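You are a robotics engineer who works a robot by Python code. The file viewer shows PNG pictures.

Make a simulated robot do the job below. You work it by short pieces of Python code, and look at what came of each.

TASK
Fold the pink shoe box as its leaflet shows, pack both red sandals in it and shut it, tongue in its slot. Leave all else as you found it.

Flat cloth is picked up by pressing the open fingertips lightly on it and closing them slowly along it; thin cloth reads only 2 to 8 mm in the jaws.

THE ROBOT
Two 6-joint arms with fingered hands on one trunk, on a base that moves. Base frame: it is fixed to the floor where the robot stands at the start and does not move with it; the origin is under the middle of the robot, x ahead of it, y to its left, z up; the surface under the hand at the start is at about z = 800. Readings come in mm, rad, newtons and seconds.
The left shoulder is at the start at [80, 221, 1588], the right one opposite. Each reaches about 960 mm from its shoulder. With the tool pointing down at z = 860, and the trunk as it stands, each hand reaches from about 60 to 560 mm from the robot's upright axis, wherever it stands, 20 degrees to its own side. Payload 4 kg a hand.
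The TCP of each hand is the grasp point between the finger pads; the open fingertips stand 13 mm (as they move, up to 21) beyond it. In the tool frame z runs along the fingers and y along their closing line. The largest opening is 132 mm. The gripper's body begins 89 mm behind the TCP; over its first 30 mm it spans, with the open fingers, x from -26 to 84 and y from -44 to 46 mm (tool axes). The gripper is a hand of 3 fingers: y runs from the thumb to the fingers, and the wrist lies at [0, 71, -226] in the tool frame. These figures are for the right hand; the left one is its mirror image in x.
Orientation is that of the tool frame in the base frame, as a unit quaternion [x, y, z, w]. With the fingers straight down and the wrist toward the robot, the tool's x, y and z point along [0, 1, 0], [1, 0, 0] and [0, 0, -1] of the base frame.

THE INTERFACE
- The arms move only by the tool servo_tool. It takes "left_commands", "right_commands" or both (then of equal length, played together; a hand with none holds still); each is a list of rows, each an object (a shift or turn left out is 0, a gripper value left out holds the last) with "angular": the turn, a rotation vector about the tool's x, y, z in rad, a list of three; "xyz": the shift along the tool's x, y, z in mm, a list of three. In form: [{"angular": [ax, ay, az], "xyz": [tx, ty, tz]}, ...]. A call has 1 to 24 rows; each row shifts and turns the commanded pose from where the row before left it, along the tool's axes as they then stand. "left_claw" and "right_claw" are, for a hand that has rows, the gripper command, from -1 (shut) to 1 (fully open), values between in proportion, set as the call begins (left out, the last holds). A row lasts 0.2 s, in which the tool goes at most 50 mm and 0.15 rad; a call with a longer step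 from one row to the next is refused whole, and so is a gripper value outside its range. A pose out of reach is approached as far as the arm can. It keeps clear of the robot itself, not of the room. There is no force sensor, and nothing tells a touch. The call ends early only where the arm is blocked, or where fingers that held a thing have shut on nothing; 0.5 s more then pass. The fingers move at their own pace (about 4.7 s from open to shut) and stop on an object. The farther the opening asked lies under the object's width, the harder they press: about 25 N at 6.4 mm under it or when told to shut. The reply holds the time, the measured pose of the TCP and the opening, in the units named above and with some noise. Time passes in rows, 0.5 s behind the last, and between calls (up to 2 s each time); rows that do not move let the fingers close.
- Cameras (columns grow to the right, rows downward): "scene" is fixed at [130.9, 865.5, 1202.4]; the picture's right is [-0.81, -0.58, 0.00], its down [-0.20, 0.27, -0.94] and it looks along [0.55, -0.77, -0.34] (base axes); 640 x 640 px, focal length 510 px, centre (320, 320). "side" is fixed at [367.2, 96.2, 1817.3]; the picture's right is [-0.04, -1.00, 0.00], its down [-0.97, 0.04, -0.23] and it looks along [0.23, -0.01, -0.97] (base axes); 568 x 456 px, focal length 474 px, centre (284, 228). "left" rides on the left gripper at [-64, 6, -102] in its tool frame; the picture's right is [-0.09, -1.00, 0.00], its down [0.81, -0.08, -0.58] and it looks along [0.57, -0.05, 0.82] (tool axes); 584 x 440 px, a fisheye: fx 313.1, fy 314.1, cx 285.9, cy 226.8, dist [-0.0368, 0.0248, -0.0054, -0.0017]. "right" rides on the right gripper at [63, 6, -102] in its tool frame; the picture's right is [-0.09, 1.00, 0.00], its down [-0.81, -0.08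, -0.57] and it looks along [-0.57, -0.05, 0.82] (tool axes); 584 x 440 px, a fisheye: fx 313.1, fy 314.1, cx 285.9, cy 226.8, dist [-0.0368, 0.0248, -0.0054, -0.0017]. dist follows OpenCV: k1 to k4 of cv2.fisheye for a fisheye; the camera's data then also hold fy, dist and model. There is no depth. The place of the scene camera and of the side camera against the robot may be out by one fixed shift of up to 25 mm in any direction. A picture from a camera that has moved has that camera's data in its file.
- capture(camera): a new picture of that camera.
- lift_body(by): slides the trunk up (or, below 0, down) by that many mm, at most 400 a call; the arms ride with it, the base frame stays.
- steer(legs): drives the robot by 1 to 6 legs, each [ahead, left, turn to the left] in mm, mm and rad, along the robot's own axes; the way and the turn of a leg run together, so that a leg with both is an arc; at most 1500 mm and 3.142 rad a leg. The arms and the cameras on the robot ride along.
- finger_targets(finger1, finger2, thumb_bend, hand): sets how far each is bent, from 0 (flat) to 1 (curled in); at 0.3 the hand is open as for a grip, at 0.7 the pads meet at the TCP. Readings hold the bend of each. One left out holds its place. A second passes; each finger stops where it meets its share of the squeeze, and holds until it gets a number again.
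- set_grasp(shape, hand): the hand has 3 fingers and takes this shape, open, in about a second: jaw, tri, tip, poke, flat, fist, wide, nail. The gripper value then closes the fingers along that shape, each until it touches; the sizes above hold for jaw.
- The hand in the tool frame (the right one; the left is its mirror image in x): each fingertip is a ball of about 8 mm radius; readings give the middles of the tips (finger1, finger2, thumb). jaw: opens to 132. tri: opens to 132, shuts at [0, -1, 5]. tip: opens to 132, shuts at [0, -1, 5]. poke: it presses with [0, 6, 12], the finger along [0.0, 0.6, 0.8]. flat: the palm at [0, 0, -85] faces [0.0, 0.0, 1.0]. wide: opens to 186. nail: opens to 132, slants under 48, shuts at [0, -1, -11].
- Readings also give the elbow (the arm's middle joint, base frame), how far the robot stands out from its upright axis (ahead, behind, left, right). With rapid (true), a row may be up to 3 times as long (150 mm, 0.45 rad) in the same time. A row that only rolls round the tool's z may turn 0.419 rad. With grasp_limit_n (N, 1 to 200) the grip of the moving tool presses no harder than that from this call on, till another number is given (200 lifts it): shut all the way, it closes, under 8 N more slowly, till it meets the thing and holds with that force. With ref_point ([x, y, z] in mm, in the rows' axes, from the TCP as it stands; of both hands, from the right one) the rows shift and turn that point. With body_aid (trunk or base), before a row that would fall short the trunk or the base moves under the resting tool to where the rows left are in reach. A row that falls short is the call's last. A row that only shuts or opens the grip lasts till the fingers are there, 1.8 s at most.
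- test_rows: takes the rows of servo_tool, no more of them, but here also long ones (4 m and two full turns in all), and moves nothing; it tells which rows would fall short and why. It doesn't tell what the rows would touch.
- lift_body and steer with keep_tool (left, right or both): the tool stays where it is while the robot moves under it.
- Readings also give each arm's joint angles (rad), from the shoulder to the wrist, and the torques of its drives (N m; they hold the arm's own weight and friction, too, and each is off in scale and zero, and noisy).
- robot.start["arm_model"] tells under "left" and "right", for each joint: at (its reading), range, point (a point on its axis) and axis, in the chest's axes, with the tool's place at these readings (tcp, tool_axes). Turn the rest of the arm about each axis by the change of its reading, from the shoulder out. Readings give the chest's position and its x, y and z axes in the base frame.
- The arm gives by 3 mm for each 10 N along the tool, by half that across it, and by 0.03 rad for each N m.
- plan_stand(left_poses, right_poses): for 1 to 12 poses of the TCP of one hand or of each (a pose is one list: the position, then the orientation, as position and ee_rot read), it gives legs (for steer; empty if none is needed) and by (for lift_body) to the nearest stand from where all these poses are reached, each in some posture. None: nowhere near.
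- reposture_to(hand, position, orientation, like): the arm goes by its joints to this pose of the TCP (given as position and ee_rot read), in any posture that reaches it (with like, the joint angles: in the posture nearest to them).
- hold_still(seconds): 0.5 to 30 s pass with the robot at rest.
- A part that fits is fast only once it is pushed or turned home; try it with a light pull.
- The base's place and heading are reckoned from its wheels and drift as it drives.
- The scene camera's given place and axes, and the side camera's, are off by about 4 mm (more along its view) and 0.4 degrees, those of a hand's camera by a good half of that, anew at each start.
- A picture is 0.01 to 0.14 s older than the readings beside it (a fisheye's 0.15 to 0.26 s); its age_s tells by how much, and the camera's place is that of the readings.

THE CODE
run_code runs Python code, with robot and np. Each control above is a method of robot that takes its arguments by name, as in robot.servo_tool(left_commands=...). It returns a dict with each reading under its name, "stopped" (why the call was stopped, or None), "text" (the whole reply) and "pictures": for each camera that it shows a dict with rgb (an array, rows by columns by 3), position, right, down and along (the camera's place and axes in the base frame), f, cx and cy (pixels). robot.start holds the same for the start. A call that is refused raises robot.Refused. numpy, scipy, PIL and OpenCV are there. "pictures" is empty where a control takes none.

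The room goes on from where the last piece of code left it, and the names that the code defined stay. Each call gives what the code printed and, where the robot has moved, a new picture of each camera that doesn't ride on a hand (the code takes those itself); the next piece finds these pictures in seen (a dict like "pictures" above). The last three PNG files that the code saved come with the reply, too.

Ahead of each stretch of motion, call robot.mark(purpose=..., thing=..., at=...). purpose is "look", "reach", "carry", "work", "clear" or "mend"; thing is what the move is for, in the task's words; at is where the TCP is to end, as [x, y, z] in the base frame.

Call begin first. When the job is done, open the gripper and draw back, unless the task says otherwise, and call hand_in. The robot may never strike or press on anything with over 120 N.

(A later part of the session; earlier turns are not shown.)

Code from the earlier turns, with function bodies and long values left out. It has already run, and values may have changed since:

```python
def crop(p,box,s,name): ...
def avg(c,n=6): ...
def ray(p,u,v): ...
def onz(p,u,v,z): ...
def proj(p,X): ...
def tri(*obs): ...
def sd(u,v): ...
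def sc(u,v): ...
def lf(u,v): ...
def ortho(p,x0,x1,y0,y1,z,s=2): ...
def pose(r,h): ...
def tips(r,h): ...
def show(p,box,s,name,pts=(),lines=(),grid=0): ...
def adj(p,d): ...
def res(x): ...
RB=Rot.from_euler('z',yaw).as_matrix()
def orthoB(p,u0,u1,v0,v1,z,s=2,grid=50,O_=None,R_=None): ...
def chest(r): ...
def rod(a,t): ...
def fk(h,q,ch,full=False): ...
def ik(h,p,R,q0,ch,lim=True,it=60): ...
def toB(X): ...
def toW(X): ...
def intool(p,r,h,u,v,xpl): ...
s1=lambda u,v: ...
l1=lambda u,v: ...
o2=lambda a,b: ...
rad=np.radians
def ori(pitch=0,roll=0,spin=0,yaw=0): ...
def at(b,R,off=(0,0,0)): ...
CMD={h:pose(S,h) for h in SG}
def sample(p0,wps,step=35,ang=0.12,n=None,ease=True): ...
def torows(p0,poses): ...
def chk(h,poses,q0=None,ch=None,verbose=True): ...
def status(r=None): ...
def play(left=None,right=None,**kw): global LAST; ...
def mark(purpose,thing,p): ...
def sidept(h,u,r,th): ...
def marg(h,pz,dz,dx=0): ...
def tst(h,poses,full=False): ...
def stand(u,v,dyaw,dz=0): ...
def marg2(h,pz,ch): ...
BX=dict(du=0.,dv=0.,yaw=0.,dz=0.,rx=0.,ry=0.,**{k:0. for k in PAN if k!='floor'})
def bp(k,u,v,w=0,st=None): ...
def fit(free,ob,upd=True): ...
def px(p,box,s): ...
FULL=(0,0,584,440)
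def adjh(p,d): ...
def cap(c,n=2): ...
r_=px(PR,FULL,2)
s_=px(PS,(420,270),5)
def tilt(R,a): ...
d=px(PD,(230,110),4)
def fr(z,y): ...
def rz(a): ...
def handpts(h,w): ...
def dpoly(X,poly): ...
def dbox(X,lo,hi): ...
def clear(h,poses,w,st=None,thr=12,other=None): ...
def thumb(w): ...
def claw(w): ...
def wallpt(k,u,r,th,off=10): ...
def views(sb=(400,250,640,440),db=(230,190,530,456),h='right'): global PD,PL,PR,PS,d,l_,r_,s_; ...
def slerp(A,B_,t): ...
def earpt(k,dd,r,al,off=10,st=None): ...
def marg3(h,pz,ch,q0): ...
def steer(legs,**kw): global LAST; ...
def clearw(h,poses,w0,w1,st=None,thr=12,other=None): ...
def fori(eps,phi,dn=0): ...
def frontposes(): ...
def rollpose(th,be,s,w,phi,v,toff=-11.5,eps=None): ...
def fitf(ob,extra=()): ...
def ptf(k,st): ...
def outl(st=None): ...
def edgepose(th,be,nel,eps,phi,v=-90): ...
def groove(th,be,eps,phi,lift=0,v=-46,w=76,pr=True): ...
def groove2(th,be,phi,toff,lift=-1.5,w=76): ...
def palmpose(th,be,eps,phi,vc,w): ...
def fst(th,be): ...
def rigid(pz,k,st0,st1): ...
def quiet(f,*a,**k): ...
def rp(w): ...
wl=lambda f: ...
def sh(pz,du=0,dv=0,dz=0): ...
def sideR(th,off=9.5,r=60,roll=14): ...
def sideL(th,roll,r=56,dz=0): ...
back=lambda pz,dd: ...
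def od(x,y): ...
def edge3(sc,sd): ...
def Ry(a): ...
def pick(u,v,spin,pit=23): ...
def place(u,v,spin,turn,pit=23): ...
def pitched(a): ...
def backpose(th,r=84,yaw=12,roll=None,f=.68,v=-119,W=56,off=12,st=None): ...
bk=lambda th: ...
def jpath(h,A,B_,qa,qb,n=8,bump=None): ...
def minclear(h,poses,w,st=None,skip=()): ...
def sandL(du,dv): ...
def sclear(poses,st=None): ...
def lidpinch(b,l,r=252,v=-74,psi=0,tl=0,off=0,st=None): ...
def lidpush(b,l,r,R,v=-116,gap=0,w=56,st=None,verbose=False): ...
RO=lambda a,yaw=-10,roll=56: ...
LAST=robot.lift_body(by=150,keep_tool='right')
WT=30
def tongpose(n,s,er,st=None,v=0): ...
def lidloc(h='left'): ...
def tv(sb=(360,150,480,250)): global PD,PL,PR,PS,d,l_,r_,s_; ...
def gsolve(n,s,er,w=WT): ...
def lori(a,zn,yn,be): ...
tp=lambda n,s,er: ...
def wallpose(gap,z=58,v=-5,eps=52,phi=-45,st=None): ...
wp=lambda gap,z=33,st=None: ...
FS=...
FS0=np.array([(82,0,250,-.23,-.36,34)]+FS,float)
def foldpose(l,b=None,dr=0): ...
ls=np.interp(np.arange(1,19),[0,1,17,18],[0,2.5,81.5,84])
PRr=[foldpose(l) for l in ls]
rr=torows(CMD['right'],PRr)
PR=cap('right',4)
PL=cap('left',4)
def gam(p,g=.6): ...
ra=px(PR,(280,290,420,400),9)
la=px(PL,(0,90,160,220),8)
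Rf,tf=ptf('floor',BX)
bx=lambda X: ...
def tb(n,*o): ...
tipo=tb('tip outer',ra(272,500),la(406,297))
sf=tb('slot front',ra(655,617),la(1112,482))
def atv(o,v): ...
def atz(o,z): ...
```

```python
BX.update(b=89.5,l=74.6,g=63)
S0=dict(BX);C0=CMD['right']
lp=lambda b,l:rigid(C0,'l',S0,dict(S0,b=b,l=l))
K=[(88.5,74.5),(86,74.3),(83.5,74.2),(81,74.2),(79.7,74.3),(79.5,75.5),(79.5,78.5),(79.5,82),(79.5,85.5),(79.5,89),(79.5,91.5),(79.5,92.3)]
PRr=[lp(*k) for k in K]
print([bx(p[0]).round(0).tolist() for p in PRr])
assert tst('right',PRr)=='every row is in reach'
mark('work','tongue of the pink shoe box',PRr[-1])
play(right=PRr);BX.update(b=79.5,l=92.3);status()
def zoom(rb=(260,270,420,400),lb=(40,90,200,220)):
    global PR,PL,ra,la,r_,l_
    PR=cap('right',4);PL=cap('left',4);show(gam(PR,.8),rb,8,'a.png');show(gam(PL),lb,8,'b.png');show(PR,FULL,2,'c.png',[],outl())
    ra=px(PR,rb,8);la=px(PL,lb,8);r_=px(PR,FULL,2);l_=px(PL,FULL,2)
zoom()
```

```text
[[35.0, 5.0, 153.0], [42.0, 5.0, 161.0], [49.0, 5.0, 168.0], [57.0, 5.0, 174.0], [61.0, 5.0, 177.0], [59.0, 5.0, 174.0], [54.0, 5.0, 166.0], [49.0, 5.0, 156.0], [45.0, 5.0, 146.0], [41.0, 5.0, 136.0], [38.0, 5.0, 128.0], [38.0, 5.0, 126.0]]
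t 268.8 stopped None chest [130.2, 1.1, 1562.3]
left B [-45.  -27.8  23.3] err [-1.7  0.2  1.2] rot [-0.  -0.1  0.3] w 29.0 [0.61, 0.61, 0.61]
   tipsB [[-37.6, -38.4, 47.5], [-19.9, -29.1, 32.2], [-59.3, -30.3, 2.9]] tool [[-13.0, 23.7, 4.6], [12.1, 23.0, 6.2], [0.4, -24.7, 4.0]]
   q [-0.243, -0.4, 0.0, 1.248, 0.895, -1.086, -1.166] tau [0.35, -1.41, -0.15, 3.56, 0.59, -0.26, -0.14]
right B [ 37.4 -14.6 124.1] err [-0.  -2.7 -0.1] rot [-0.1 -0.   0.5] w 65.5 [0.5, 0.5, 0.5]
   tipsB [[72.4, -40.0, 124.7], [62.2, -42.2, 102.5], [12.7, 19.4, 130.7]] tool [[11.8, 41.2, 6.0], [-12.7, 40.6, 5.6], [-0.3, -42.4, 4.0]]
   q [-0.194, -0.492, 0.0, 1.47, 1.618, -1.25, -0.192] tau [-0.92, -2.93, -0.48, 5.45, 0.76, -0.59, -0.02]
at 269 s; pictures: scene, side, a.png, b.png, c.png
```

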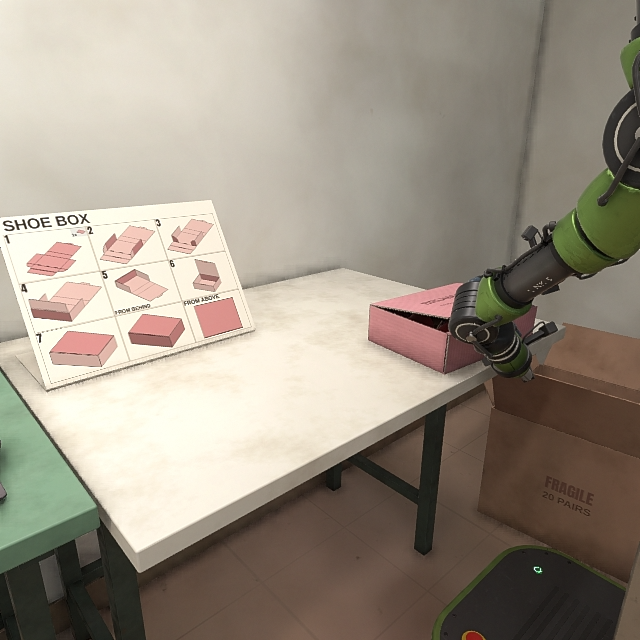

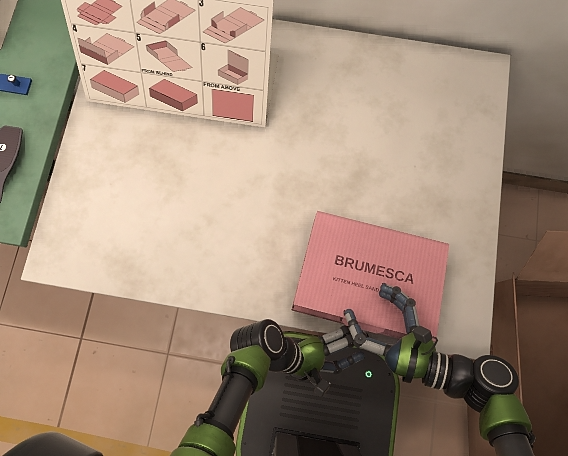

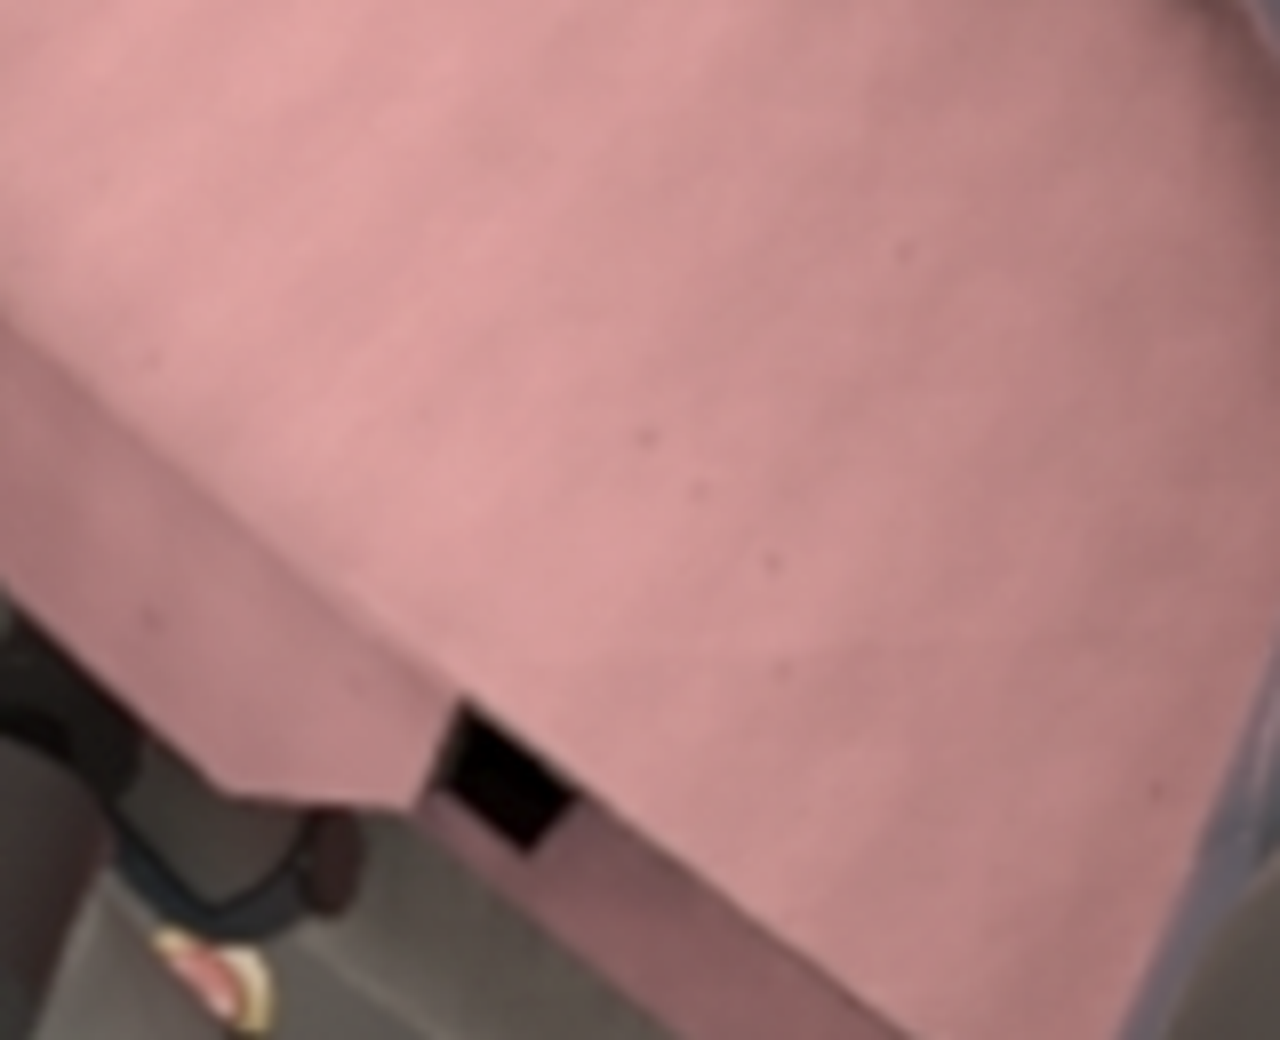

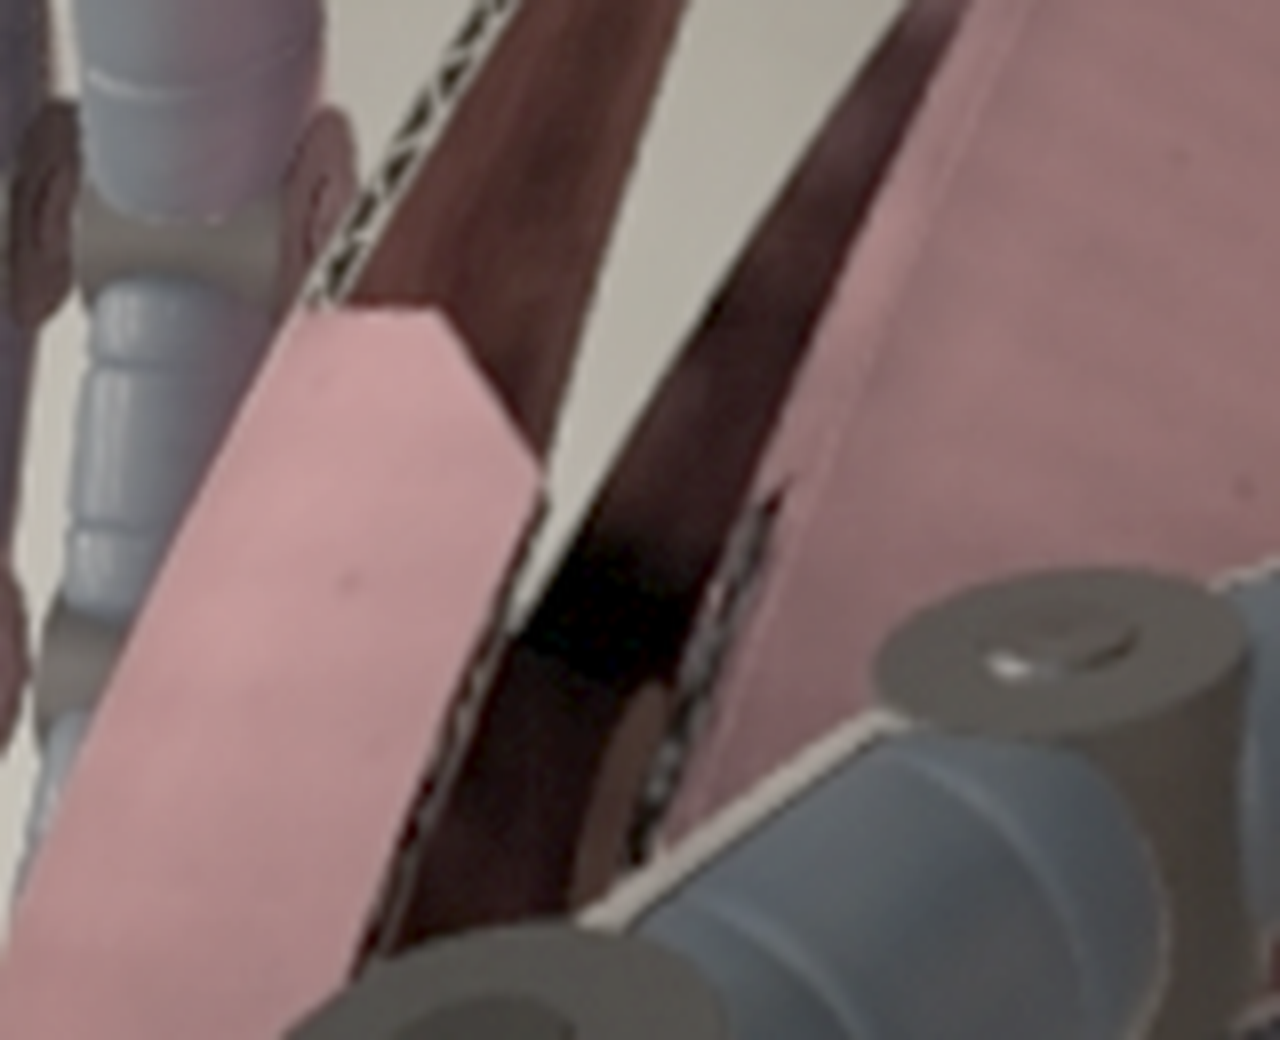

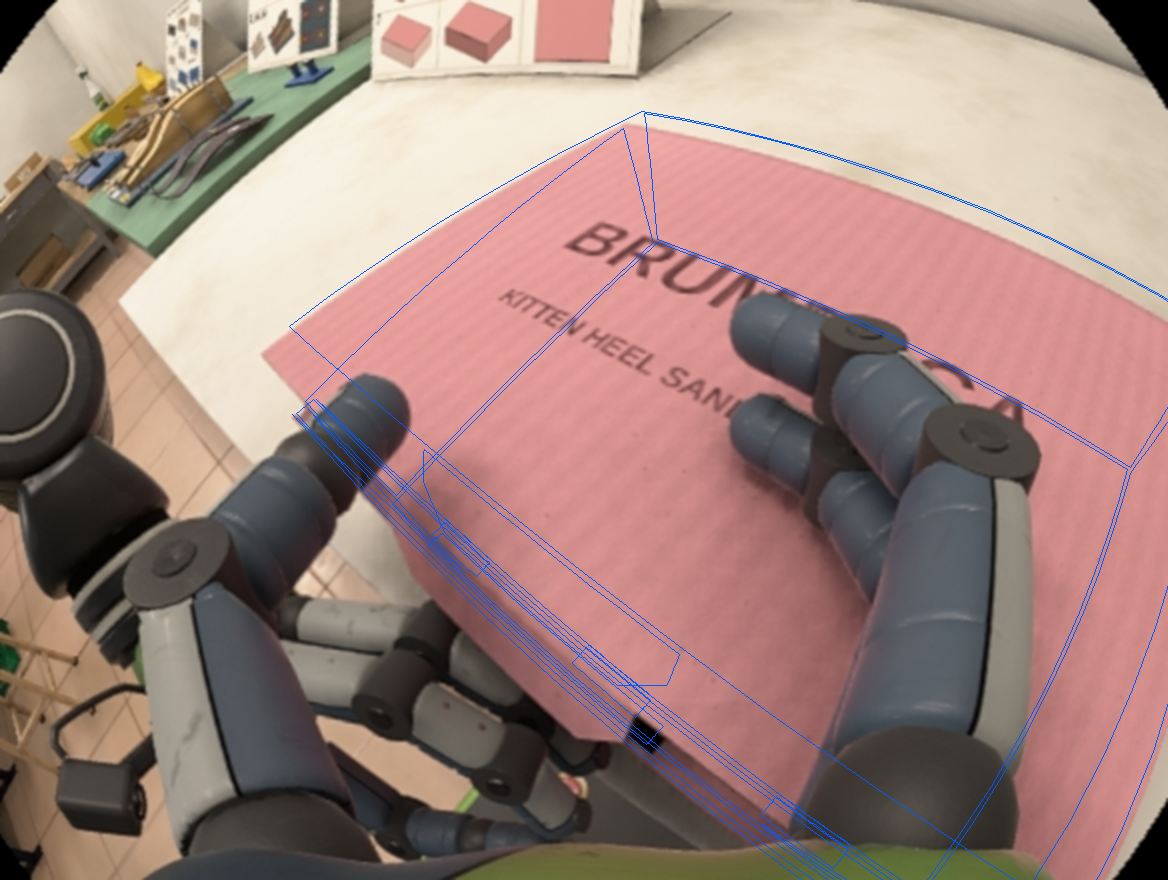

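```python
tipo=tb('tip outer',ra(228,793),la(543,477));tb('shoulder',ra(413,808),la(436,311));cr=tb('crease outer',ra(467,692),la(297,310))
sf=tb('slot front',ra(527,857),la(793,478))
print('tip inner',atv(la(551,500),tipo[1]),'slot rear',atz(ra(585,792),sf[2]))
print('f2',bx(tips(LAST,'right')[1]),'left tips',[bx(x).round(1) for x in tips(LAST,'left')])
PS=cap('scene',4);show(PS,(350,270,470,380),9,'a.png')
```

```text
tip outer [-10.  -29.5  88.6] [2.2, 2.2]
shoulder [ -3.6 -40.   98.1] [2.2, 2.2]
crease outer [  2.4 -40.  105.7] [2.2, 2.2]
slot front [ -2.5 -41.5  74.8] [2.4, 2.4]
tip inner [ -4.2 -29.5  87.9] slot rear [  1.1 -43.5  74.8]
f2 [ 64.9 -22.9 104.1] left tips [array([-34.9, -27.5,  49.1]), array([-18. , -16.7,  33.8]), array([-57.2, -21.2,   4.5])]
at 269 s; pictures: a.png
```

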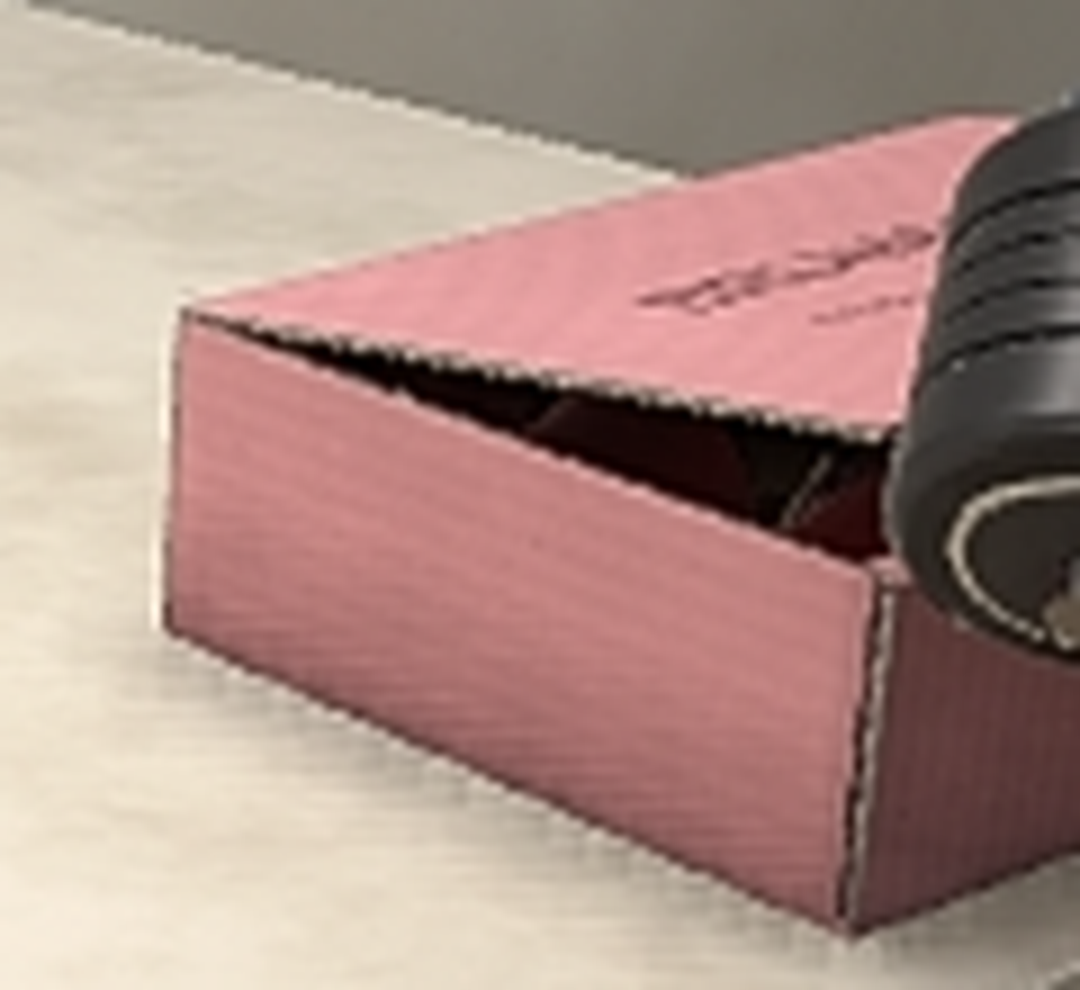

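```python
BX.update(b=89.3,l=82.3,g=62.5)
def lf2(u,z,v=16,eps=78,phi=-60): return at(bp('floor',u,v,z),fori(eps,phi),(12,WT/2+8,5))
def shb(p,du=0,dv=0,dz=0): return sh(p,*(Rf@[du,dv,dz]))
C0=CMD['right'];Rs1=shb(C0,38,-55,-38*np.tan(rad(8.4))-1)
PRr=sample(C0,[Rs1],n=7)
c0=CMD['left']
Lpre=lf2(-15,99.5)
PLf=sample(c0,[shb(c0,-9,4,8),lf2(-30,70,8,68),lf2(-24,96),Lpre],step=[8,16,14,6],ang=.1)
print(len(PLf),tst('left',PLf+[lf2(0,100),lf2(-1,86)]),tst('right',PRr))
clear('left',PLf,WT,other=(PRr,66),thr=15)
st=dict(BX,b=82,l=93.5);clear('left',[lf2(-1,90)],WT,st=st,other=([shb(Rs1,10,0,-6)],66),thr=15)
print(bx(Rs1[0]+Rs1[1]@[63,6,-102]),marg3('left',Lpre,chest(LAST),LAST['left_joint angles']))
```

```text
10 every row is in reach every row is in reach
left {'f': (6.2, 0, 'f21'), 't': (11.6, 0, 'f20'), 'l': (11.1, 9, 'f22'), 'g': (-0.3, 9, 'f22'), 'other': (50.1, 0, 'f10')}
left {'f': (5.8, 0, 'f22'), 't': (4.1, 0, 'f22'), 'i': (7.3, 0, 'f22'), 'l': (3.9, 0, 'f22'), 'g': (-1.6, 0, 'f22'), 'other': (54.5, 0, 'f22')}
[  41.9 -119.   211.3]  0.04 -0.54 -0.97 -1.73/595
at 269 s; pictures: scene, side
```

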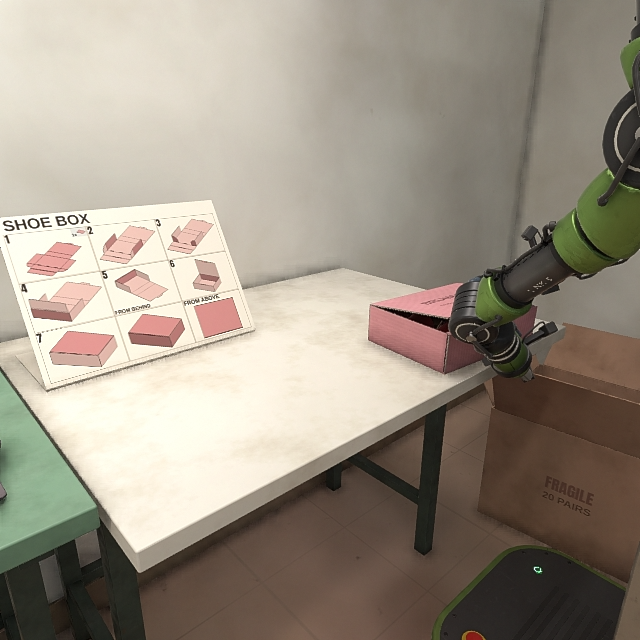

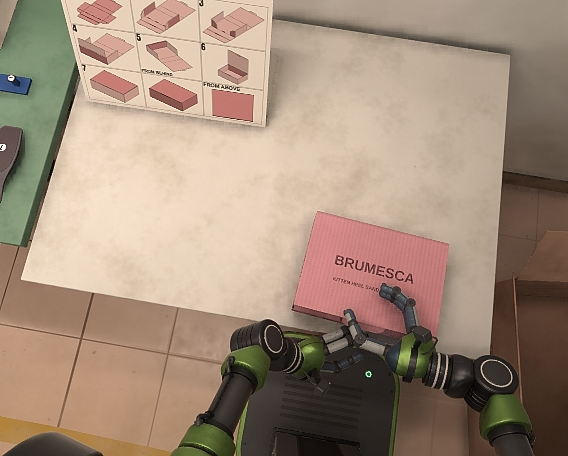

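```python
Rs1=shb(C0,32,-55,-32*np.tan(rad(8.4))-1)
Lpre=lf2(-14,100)
PLf=sample(c0,[shb(c0,-9,4,8),lf2(-30,70,8,68),lf2(-24,97),Lpre],step=[8,16,14,6],ang=.1)
PRr=sample(C0,[Rs1],n=7);PRr+=[Rs1]*(len(PLf)-7)
for s in(.25,.5,.7,.87,1):
    PLf.append(lf2(-14+12.5*s,100+2*s));PRr.append(shb(Rs1,max(0,12.5*s-4.5),0,0))
mark('work','tongue of the pink shoe box',PLf[-1])
play(left=PLf,right=PRr);BX.update(b=83,l=89);status()
zoom((190,230,350,360),(140,140,300,270));show(gam(PL),FULL,2,'b.png',[],outl());la=l_
```

```text
t 273.1 stopped None chest [130.1, 1.1, 1562.3]
left B [-19.4   1.8  79.4] err [-1.3 -0.1 -1.2] rot [-0.  -0.2 -0. ] w 29.0 [0.61, 0.61, 0.61]
   tipsB [[-24.2, -8.3, 104.4], [-1.5, 1.0, 99.1], [-22.5, -1.2, 54.7]] tool [[-13.0, 23.7, 4.6], [12.1, 23.0, 6.2], [0.4, -24.7, 4.0]]
   q [0.017, -0.529, 0.0, 1.424, 0.995, -0.956, -1.703] tau [0.23, -2.15, -0.35, 3.79, 0.82, -0.06, 0.02]
right B [ 71.8 -70.8 118. ] err [-0.8 -0.8 -0.5] rot [-0.   0.   0.4] w 65.4 [0.5, 0.5, 0.5]
   tipsB [[106.8, -96.3, 118.6], [96.6, -99.1, 97.6], [47.2, -36.8, 124.7]] tool [[11.8, 41.2, 6.0], [-11.7, 40.9, 4.7], [-0.3, -42.4, 4.0]]
   q [0.225, -0.403, 0.0, 1.403, 1.384, -1.6, -0.192] tau [-1.41, -0.2, -0.46, 4.87, 0.98, -0.81, -0.17]
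at 273 s; pictures: scene, side, a.png, c.png, b.png
```

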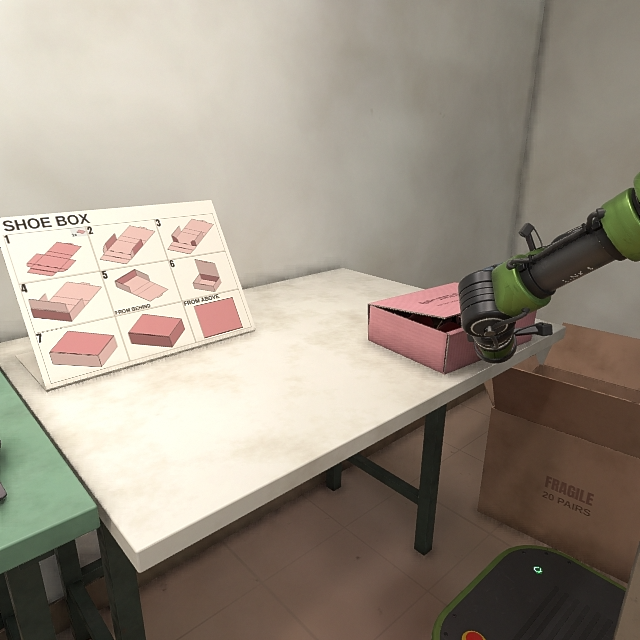

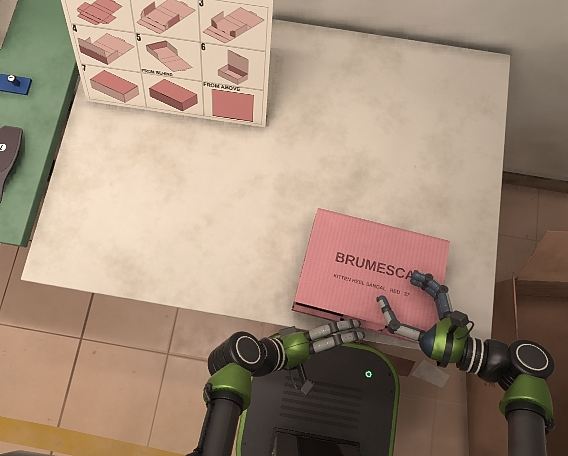

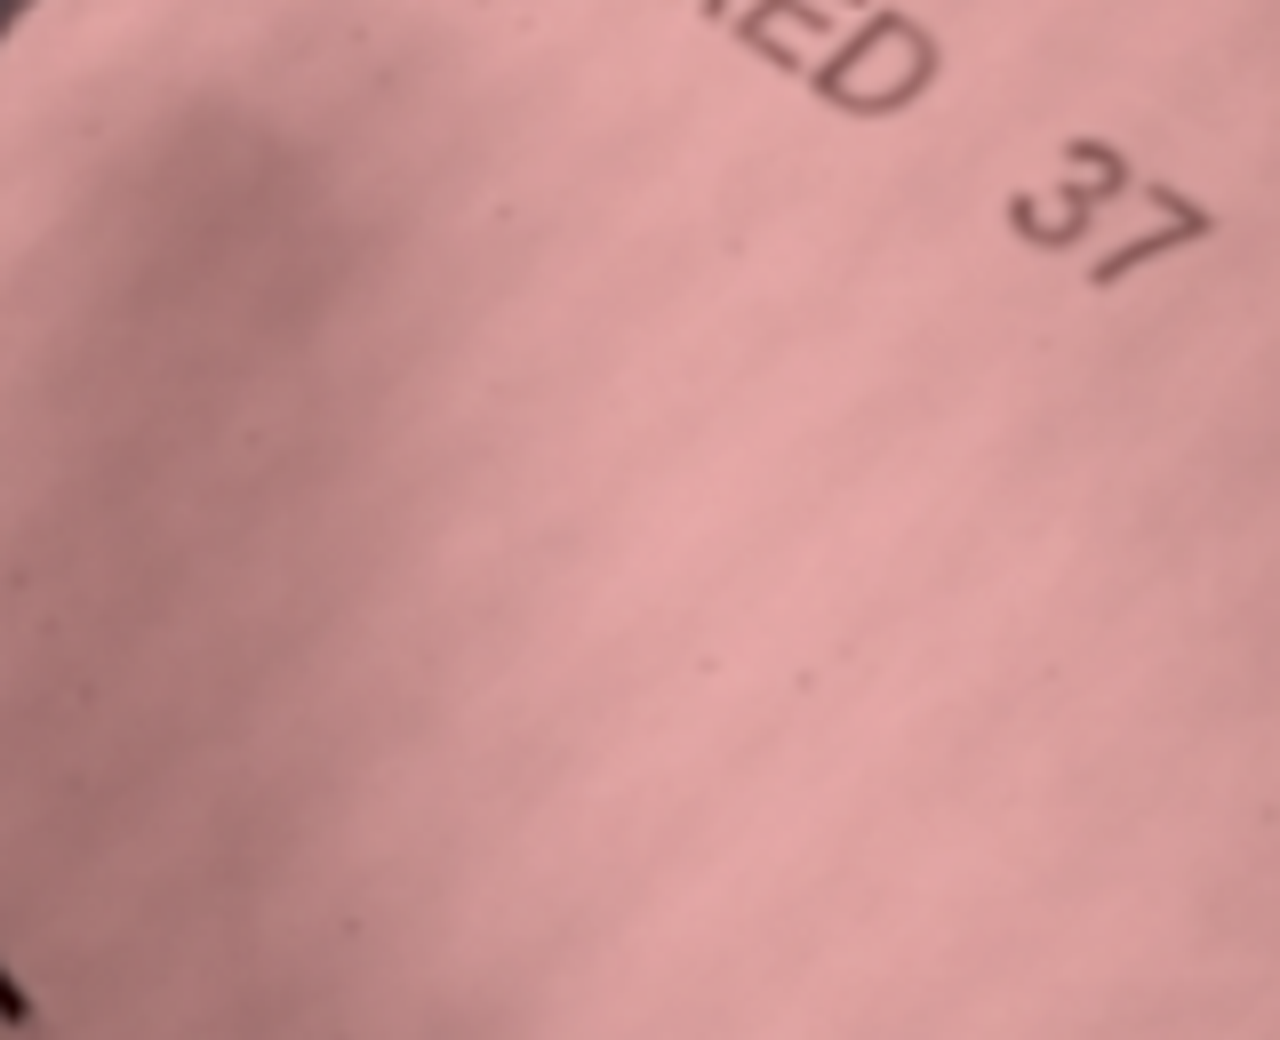

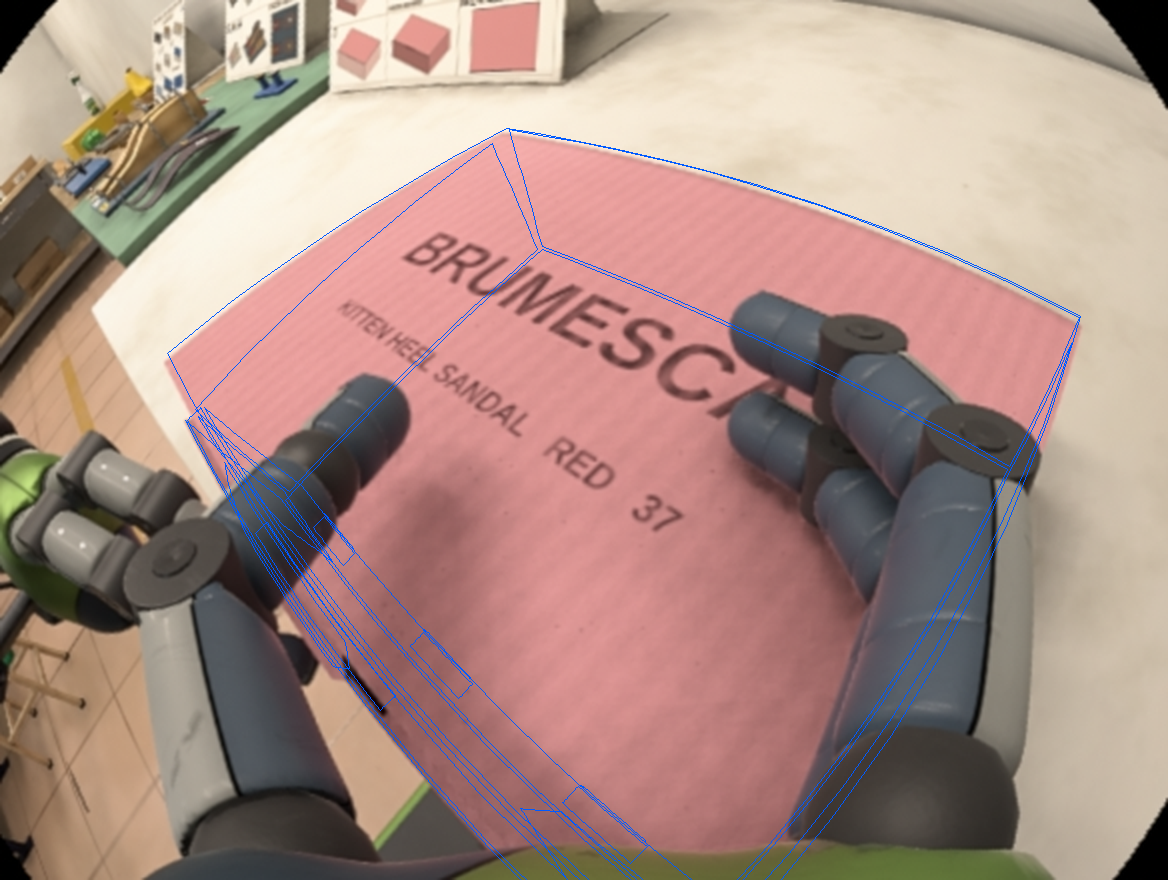

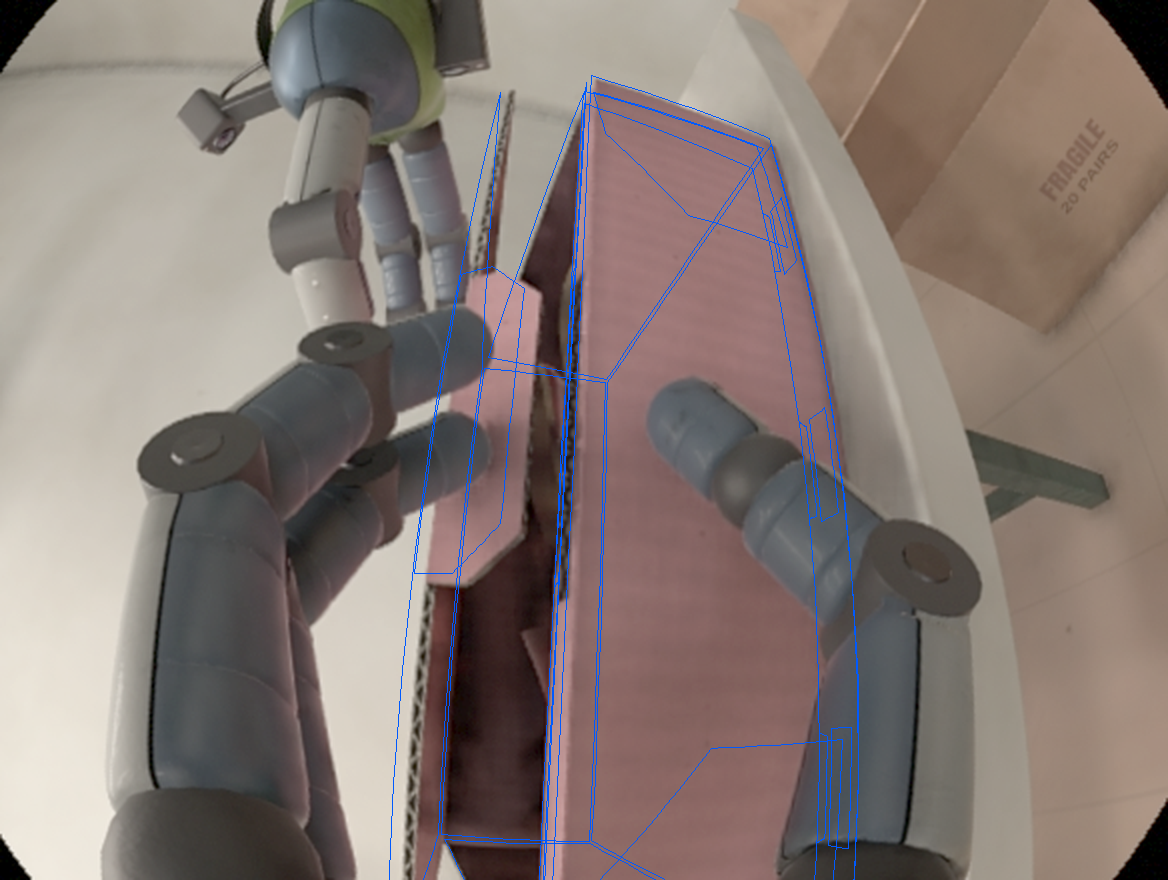

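```python
def zoom(rb=(140,300,230,380),lb=(215,115,315,315)):
    global PR,PL,ra,la,r_,l_
    PR=cap('right',4);PL=cap('left',4);show(gam(PR,1.2),rb,12,'a.png');show(gam(PL),lb,7,'b.png')
    ra=px(PR,rb,12);la=px(PL,lb,7);r_=px(PR,FULL,2);l_=px(PL,FULL,2)
zoom();PD=cap('side',5);show(PD,(320,300,400,350),14,'c.png')
```

```text
at 273 s; pictures: a.png, b.png, c.png
```

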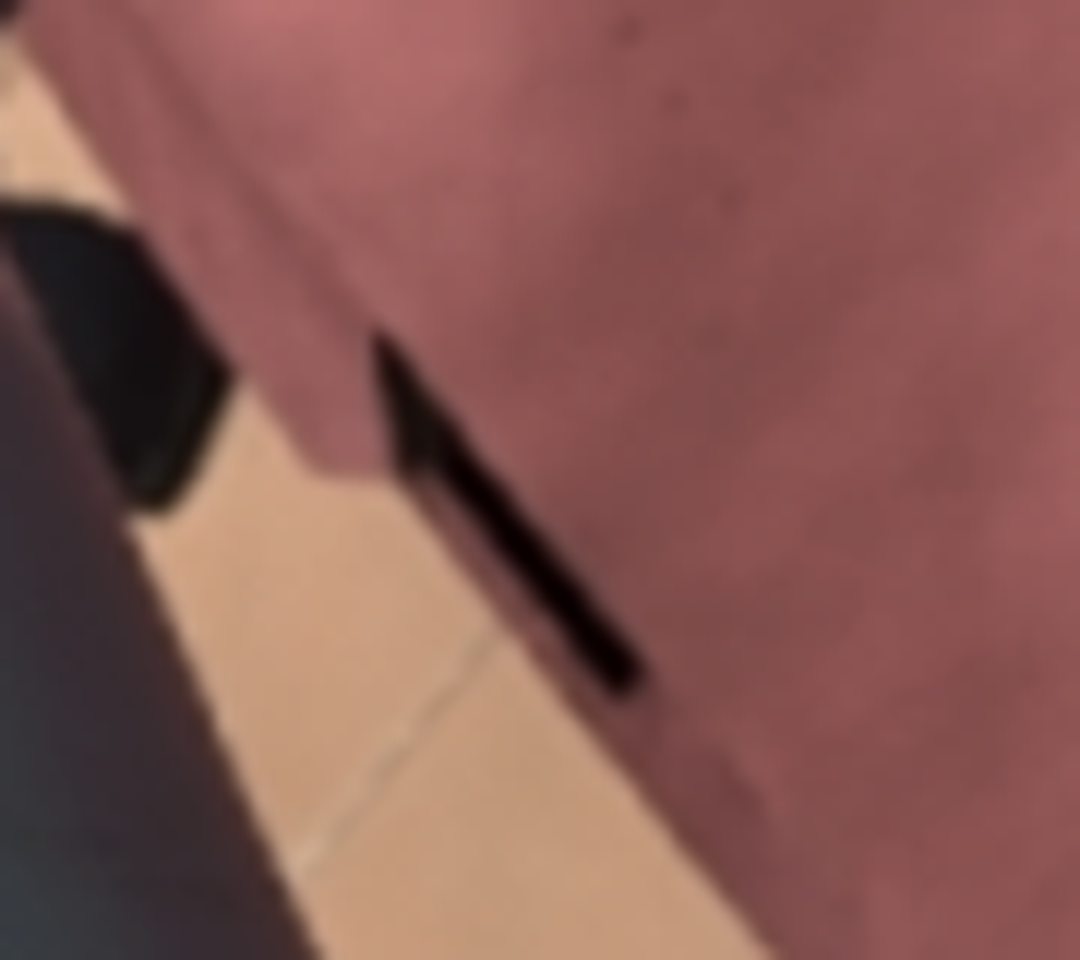

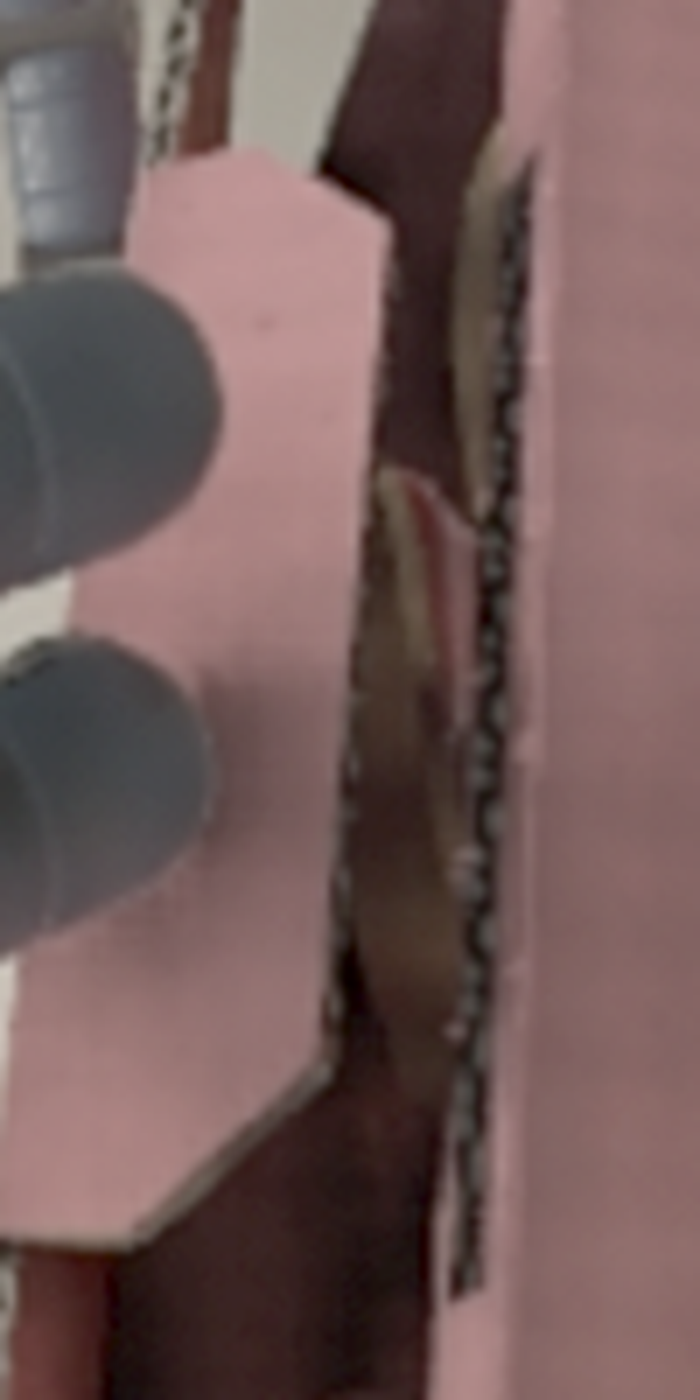

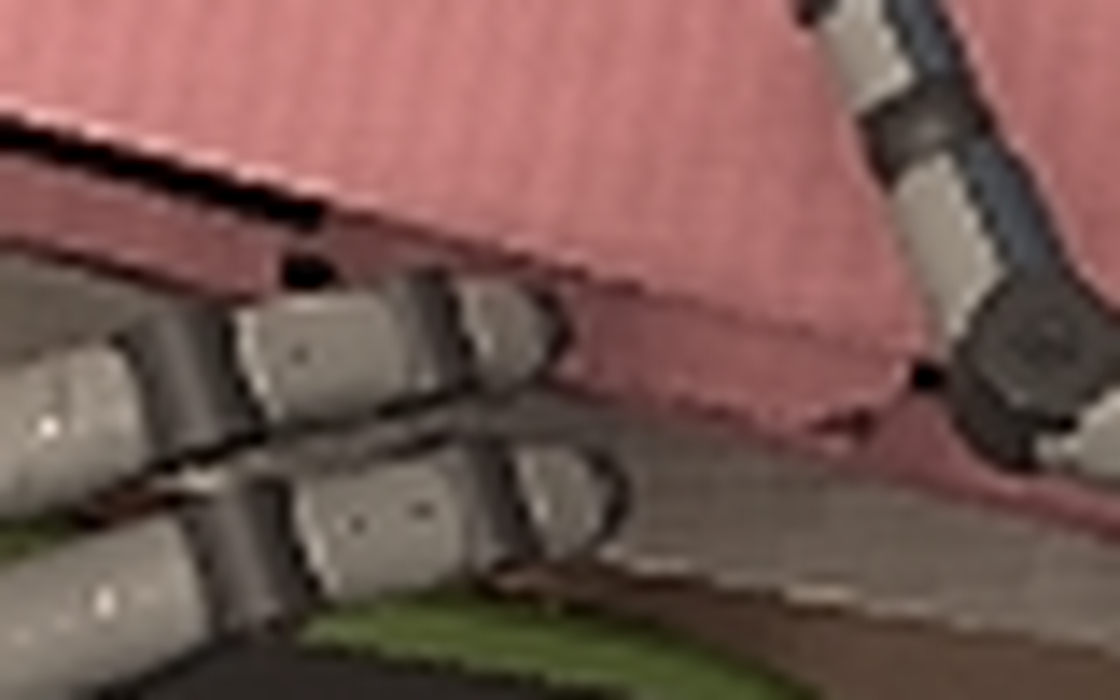

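```python
tipo=tb('tip outer',ra(312,472),la(387,220));cr=tb('crease outer',ra(378,325),la(140,170))
sf=tb('slot front',ra(622,703),la(540,145))
def uz(n,*obs):
    A=[];bb=[]
    for o in obs:
        O,D=ray(*o);O=bx(O);D=D@RB@Rf;nn=np.array([-D[2],D[0]]);A.append(nn);bb.append(nn@O[[0,2]])
    x=np.linalg.solve(A,bb);print(n,x.round(1));return x
uz('tip',ra(312,472),la(387,220));uz('crease',ra(378,325),la(140,170));uz('slot front',ra(622,703),la(540,145));uz('slot front2',ra(440,478),la(533,230))
print('left f2',bx(tips(LAST,'left')[1]),'right f2',bx(tips(LAST,'right')[1]))
dz_=px(PD,(320,300,400,350),14)
print('overhead tip',atz(dz_(800,432),tipo[2]),atz(dz_(650,398),tipo[2]),'slot front',atz(dz_(860,445),75),atz(dz_(290,290),75),'slot rear',atz(dz_(310,255),75),'lid edge',atz(dz_(250,185),cr[2]-1))
```

```text
tip outer [ -4.8 -29.   86. ] [1.0, 1.0]
crease outer [  7.3 -39.3 103.2] [1.2, 1.2]
slot front [ -3.3 -41.   74.6] [1.3, 1.3]
tip [-5.1 86.4]
crease [  6.9 103.6]
slot front [-3.9 75.3]
slot front2 [-4.1 75.5]
left f2 [ -2.2  14.8 100.7] right f2 [103.9 -76.8  99.2]
overhead tip [ -4.7 -31.6  86. ] [ -5.4 -10.9  86. ] slot front [ -3.7 -41.9  75. ] [-2.9 38.8 75. ] slot rear [ 2.4 37.2 75. ] lid edge [  7.5  49.9 102.2]
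at 273 s; pictures: none, as the robot has not moved
```

```python
cL,cR=CMD['left'],CMD['right']
K=[(1.5,0),(3.2,-1),(4.2,-3.5),(4.3,-6.5),(4.2,-9),(4,-11),(3.6,-13),(3.2,-14.5)]
PLf=[shb(cL,a,0,z) for a,z in K];PRr=[shb(cR,a,0,z*.5) for a,z in K]
mark('work','tongue of the pink shoe box',PLf[-1])
play(left=PLf,right=PRr);BX.update(b=82.5,l=94);status()
zoom();PD=cap('side',5);show(PD,(320,300,400,350),14,'c.png')
```

```text
t 275.3 stopped None chest [130.1, 1.5, 1562.3]
left B [-16.2   2.3  66.3] err [-1.2  0.7  0.2] rot [-0.2 -0.3 -0.1] w 29.3 [0.61, 0.6, 0.61]
   tipsB [[-21.0, -7.8, 91.3], [1.4, 2.2, 86.9], [-19.1, -0.8, 41.6]] tool [[-13.0, 23.7, 4.6], [12.0, 23.7, 5.3], [0.4, -24.7, 4.0]]
   q [0.019, -0.494, 0.0, 1.349, 1.021, -0.934, -1.747] tau [0.29, -2.23, -0.61, 3.56, 0.78, 0.27, 0.25]
right B [ 75.6 -70.8 111.2] err [-0.2 -0.5 -0.1] rot [-0.1 -0.5  0.4] w 65.5 [0.5, 0.5, 0.5]
   tipsB [[110.6, -96.3, 112.1], [100.6, -99.2, 91.0], [50.9, -36.8, 117.6]] tool [[11.8, 41.2, 6.0], [-11.7, 40.9, 4.7], [-0.3, -42.4, 4.0]]
   q [0.223, -0.38, 0.0, 1.363, 1.382, -1.595, -0.218] tau [-1.14, -1.42, -0.43, 4.34, 0.77, -0.7, -0.05]
at 276 s; pictures: scene, side, a.png, b.png, c.png
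```

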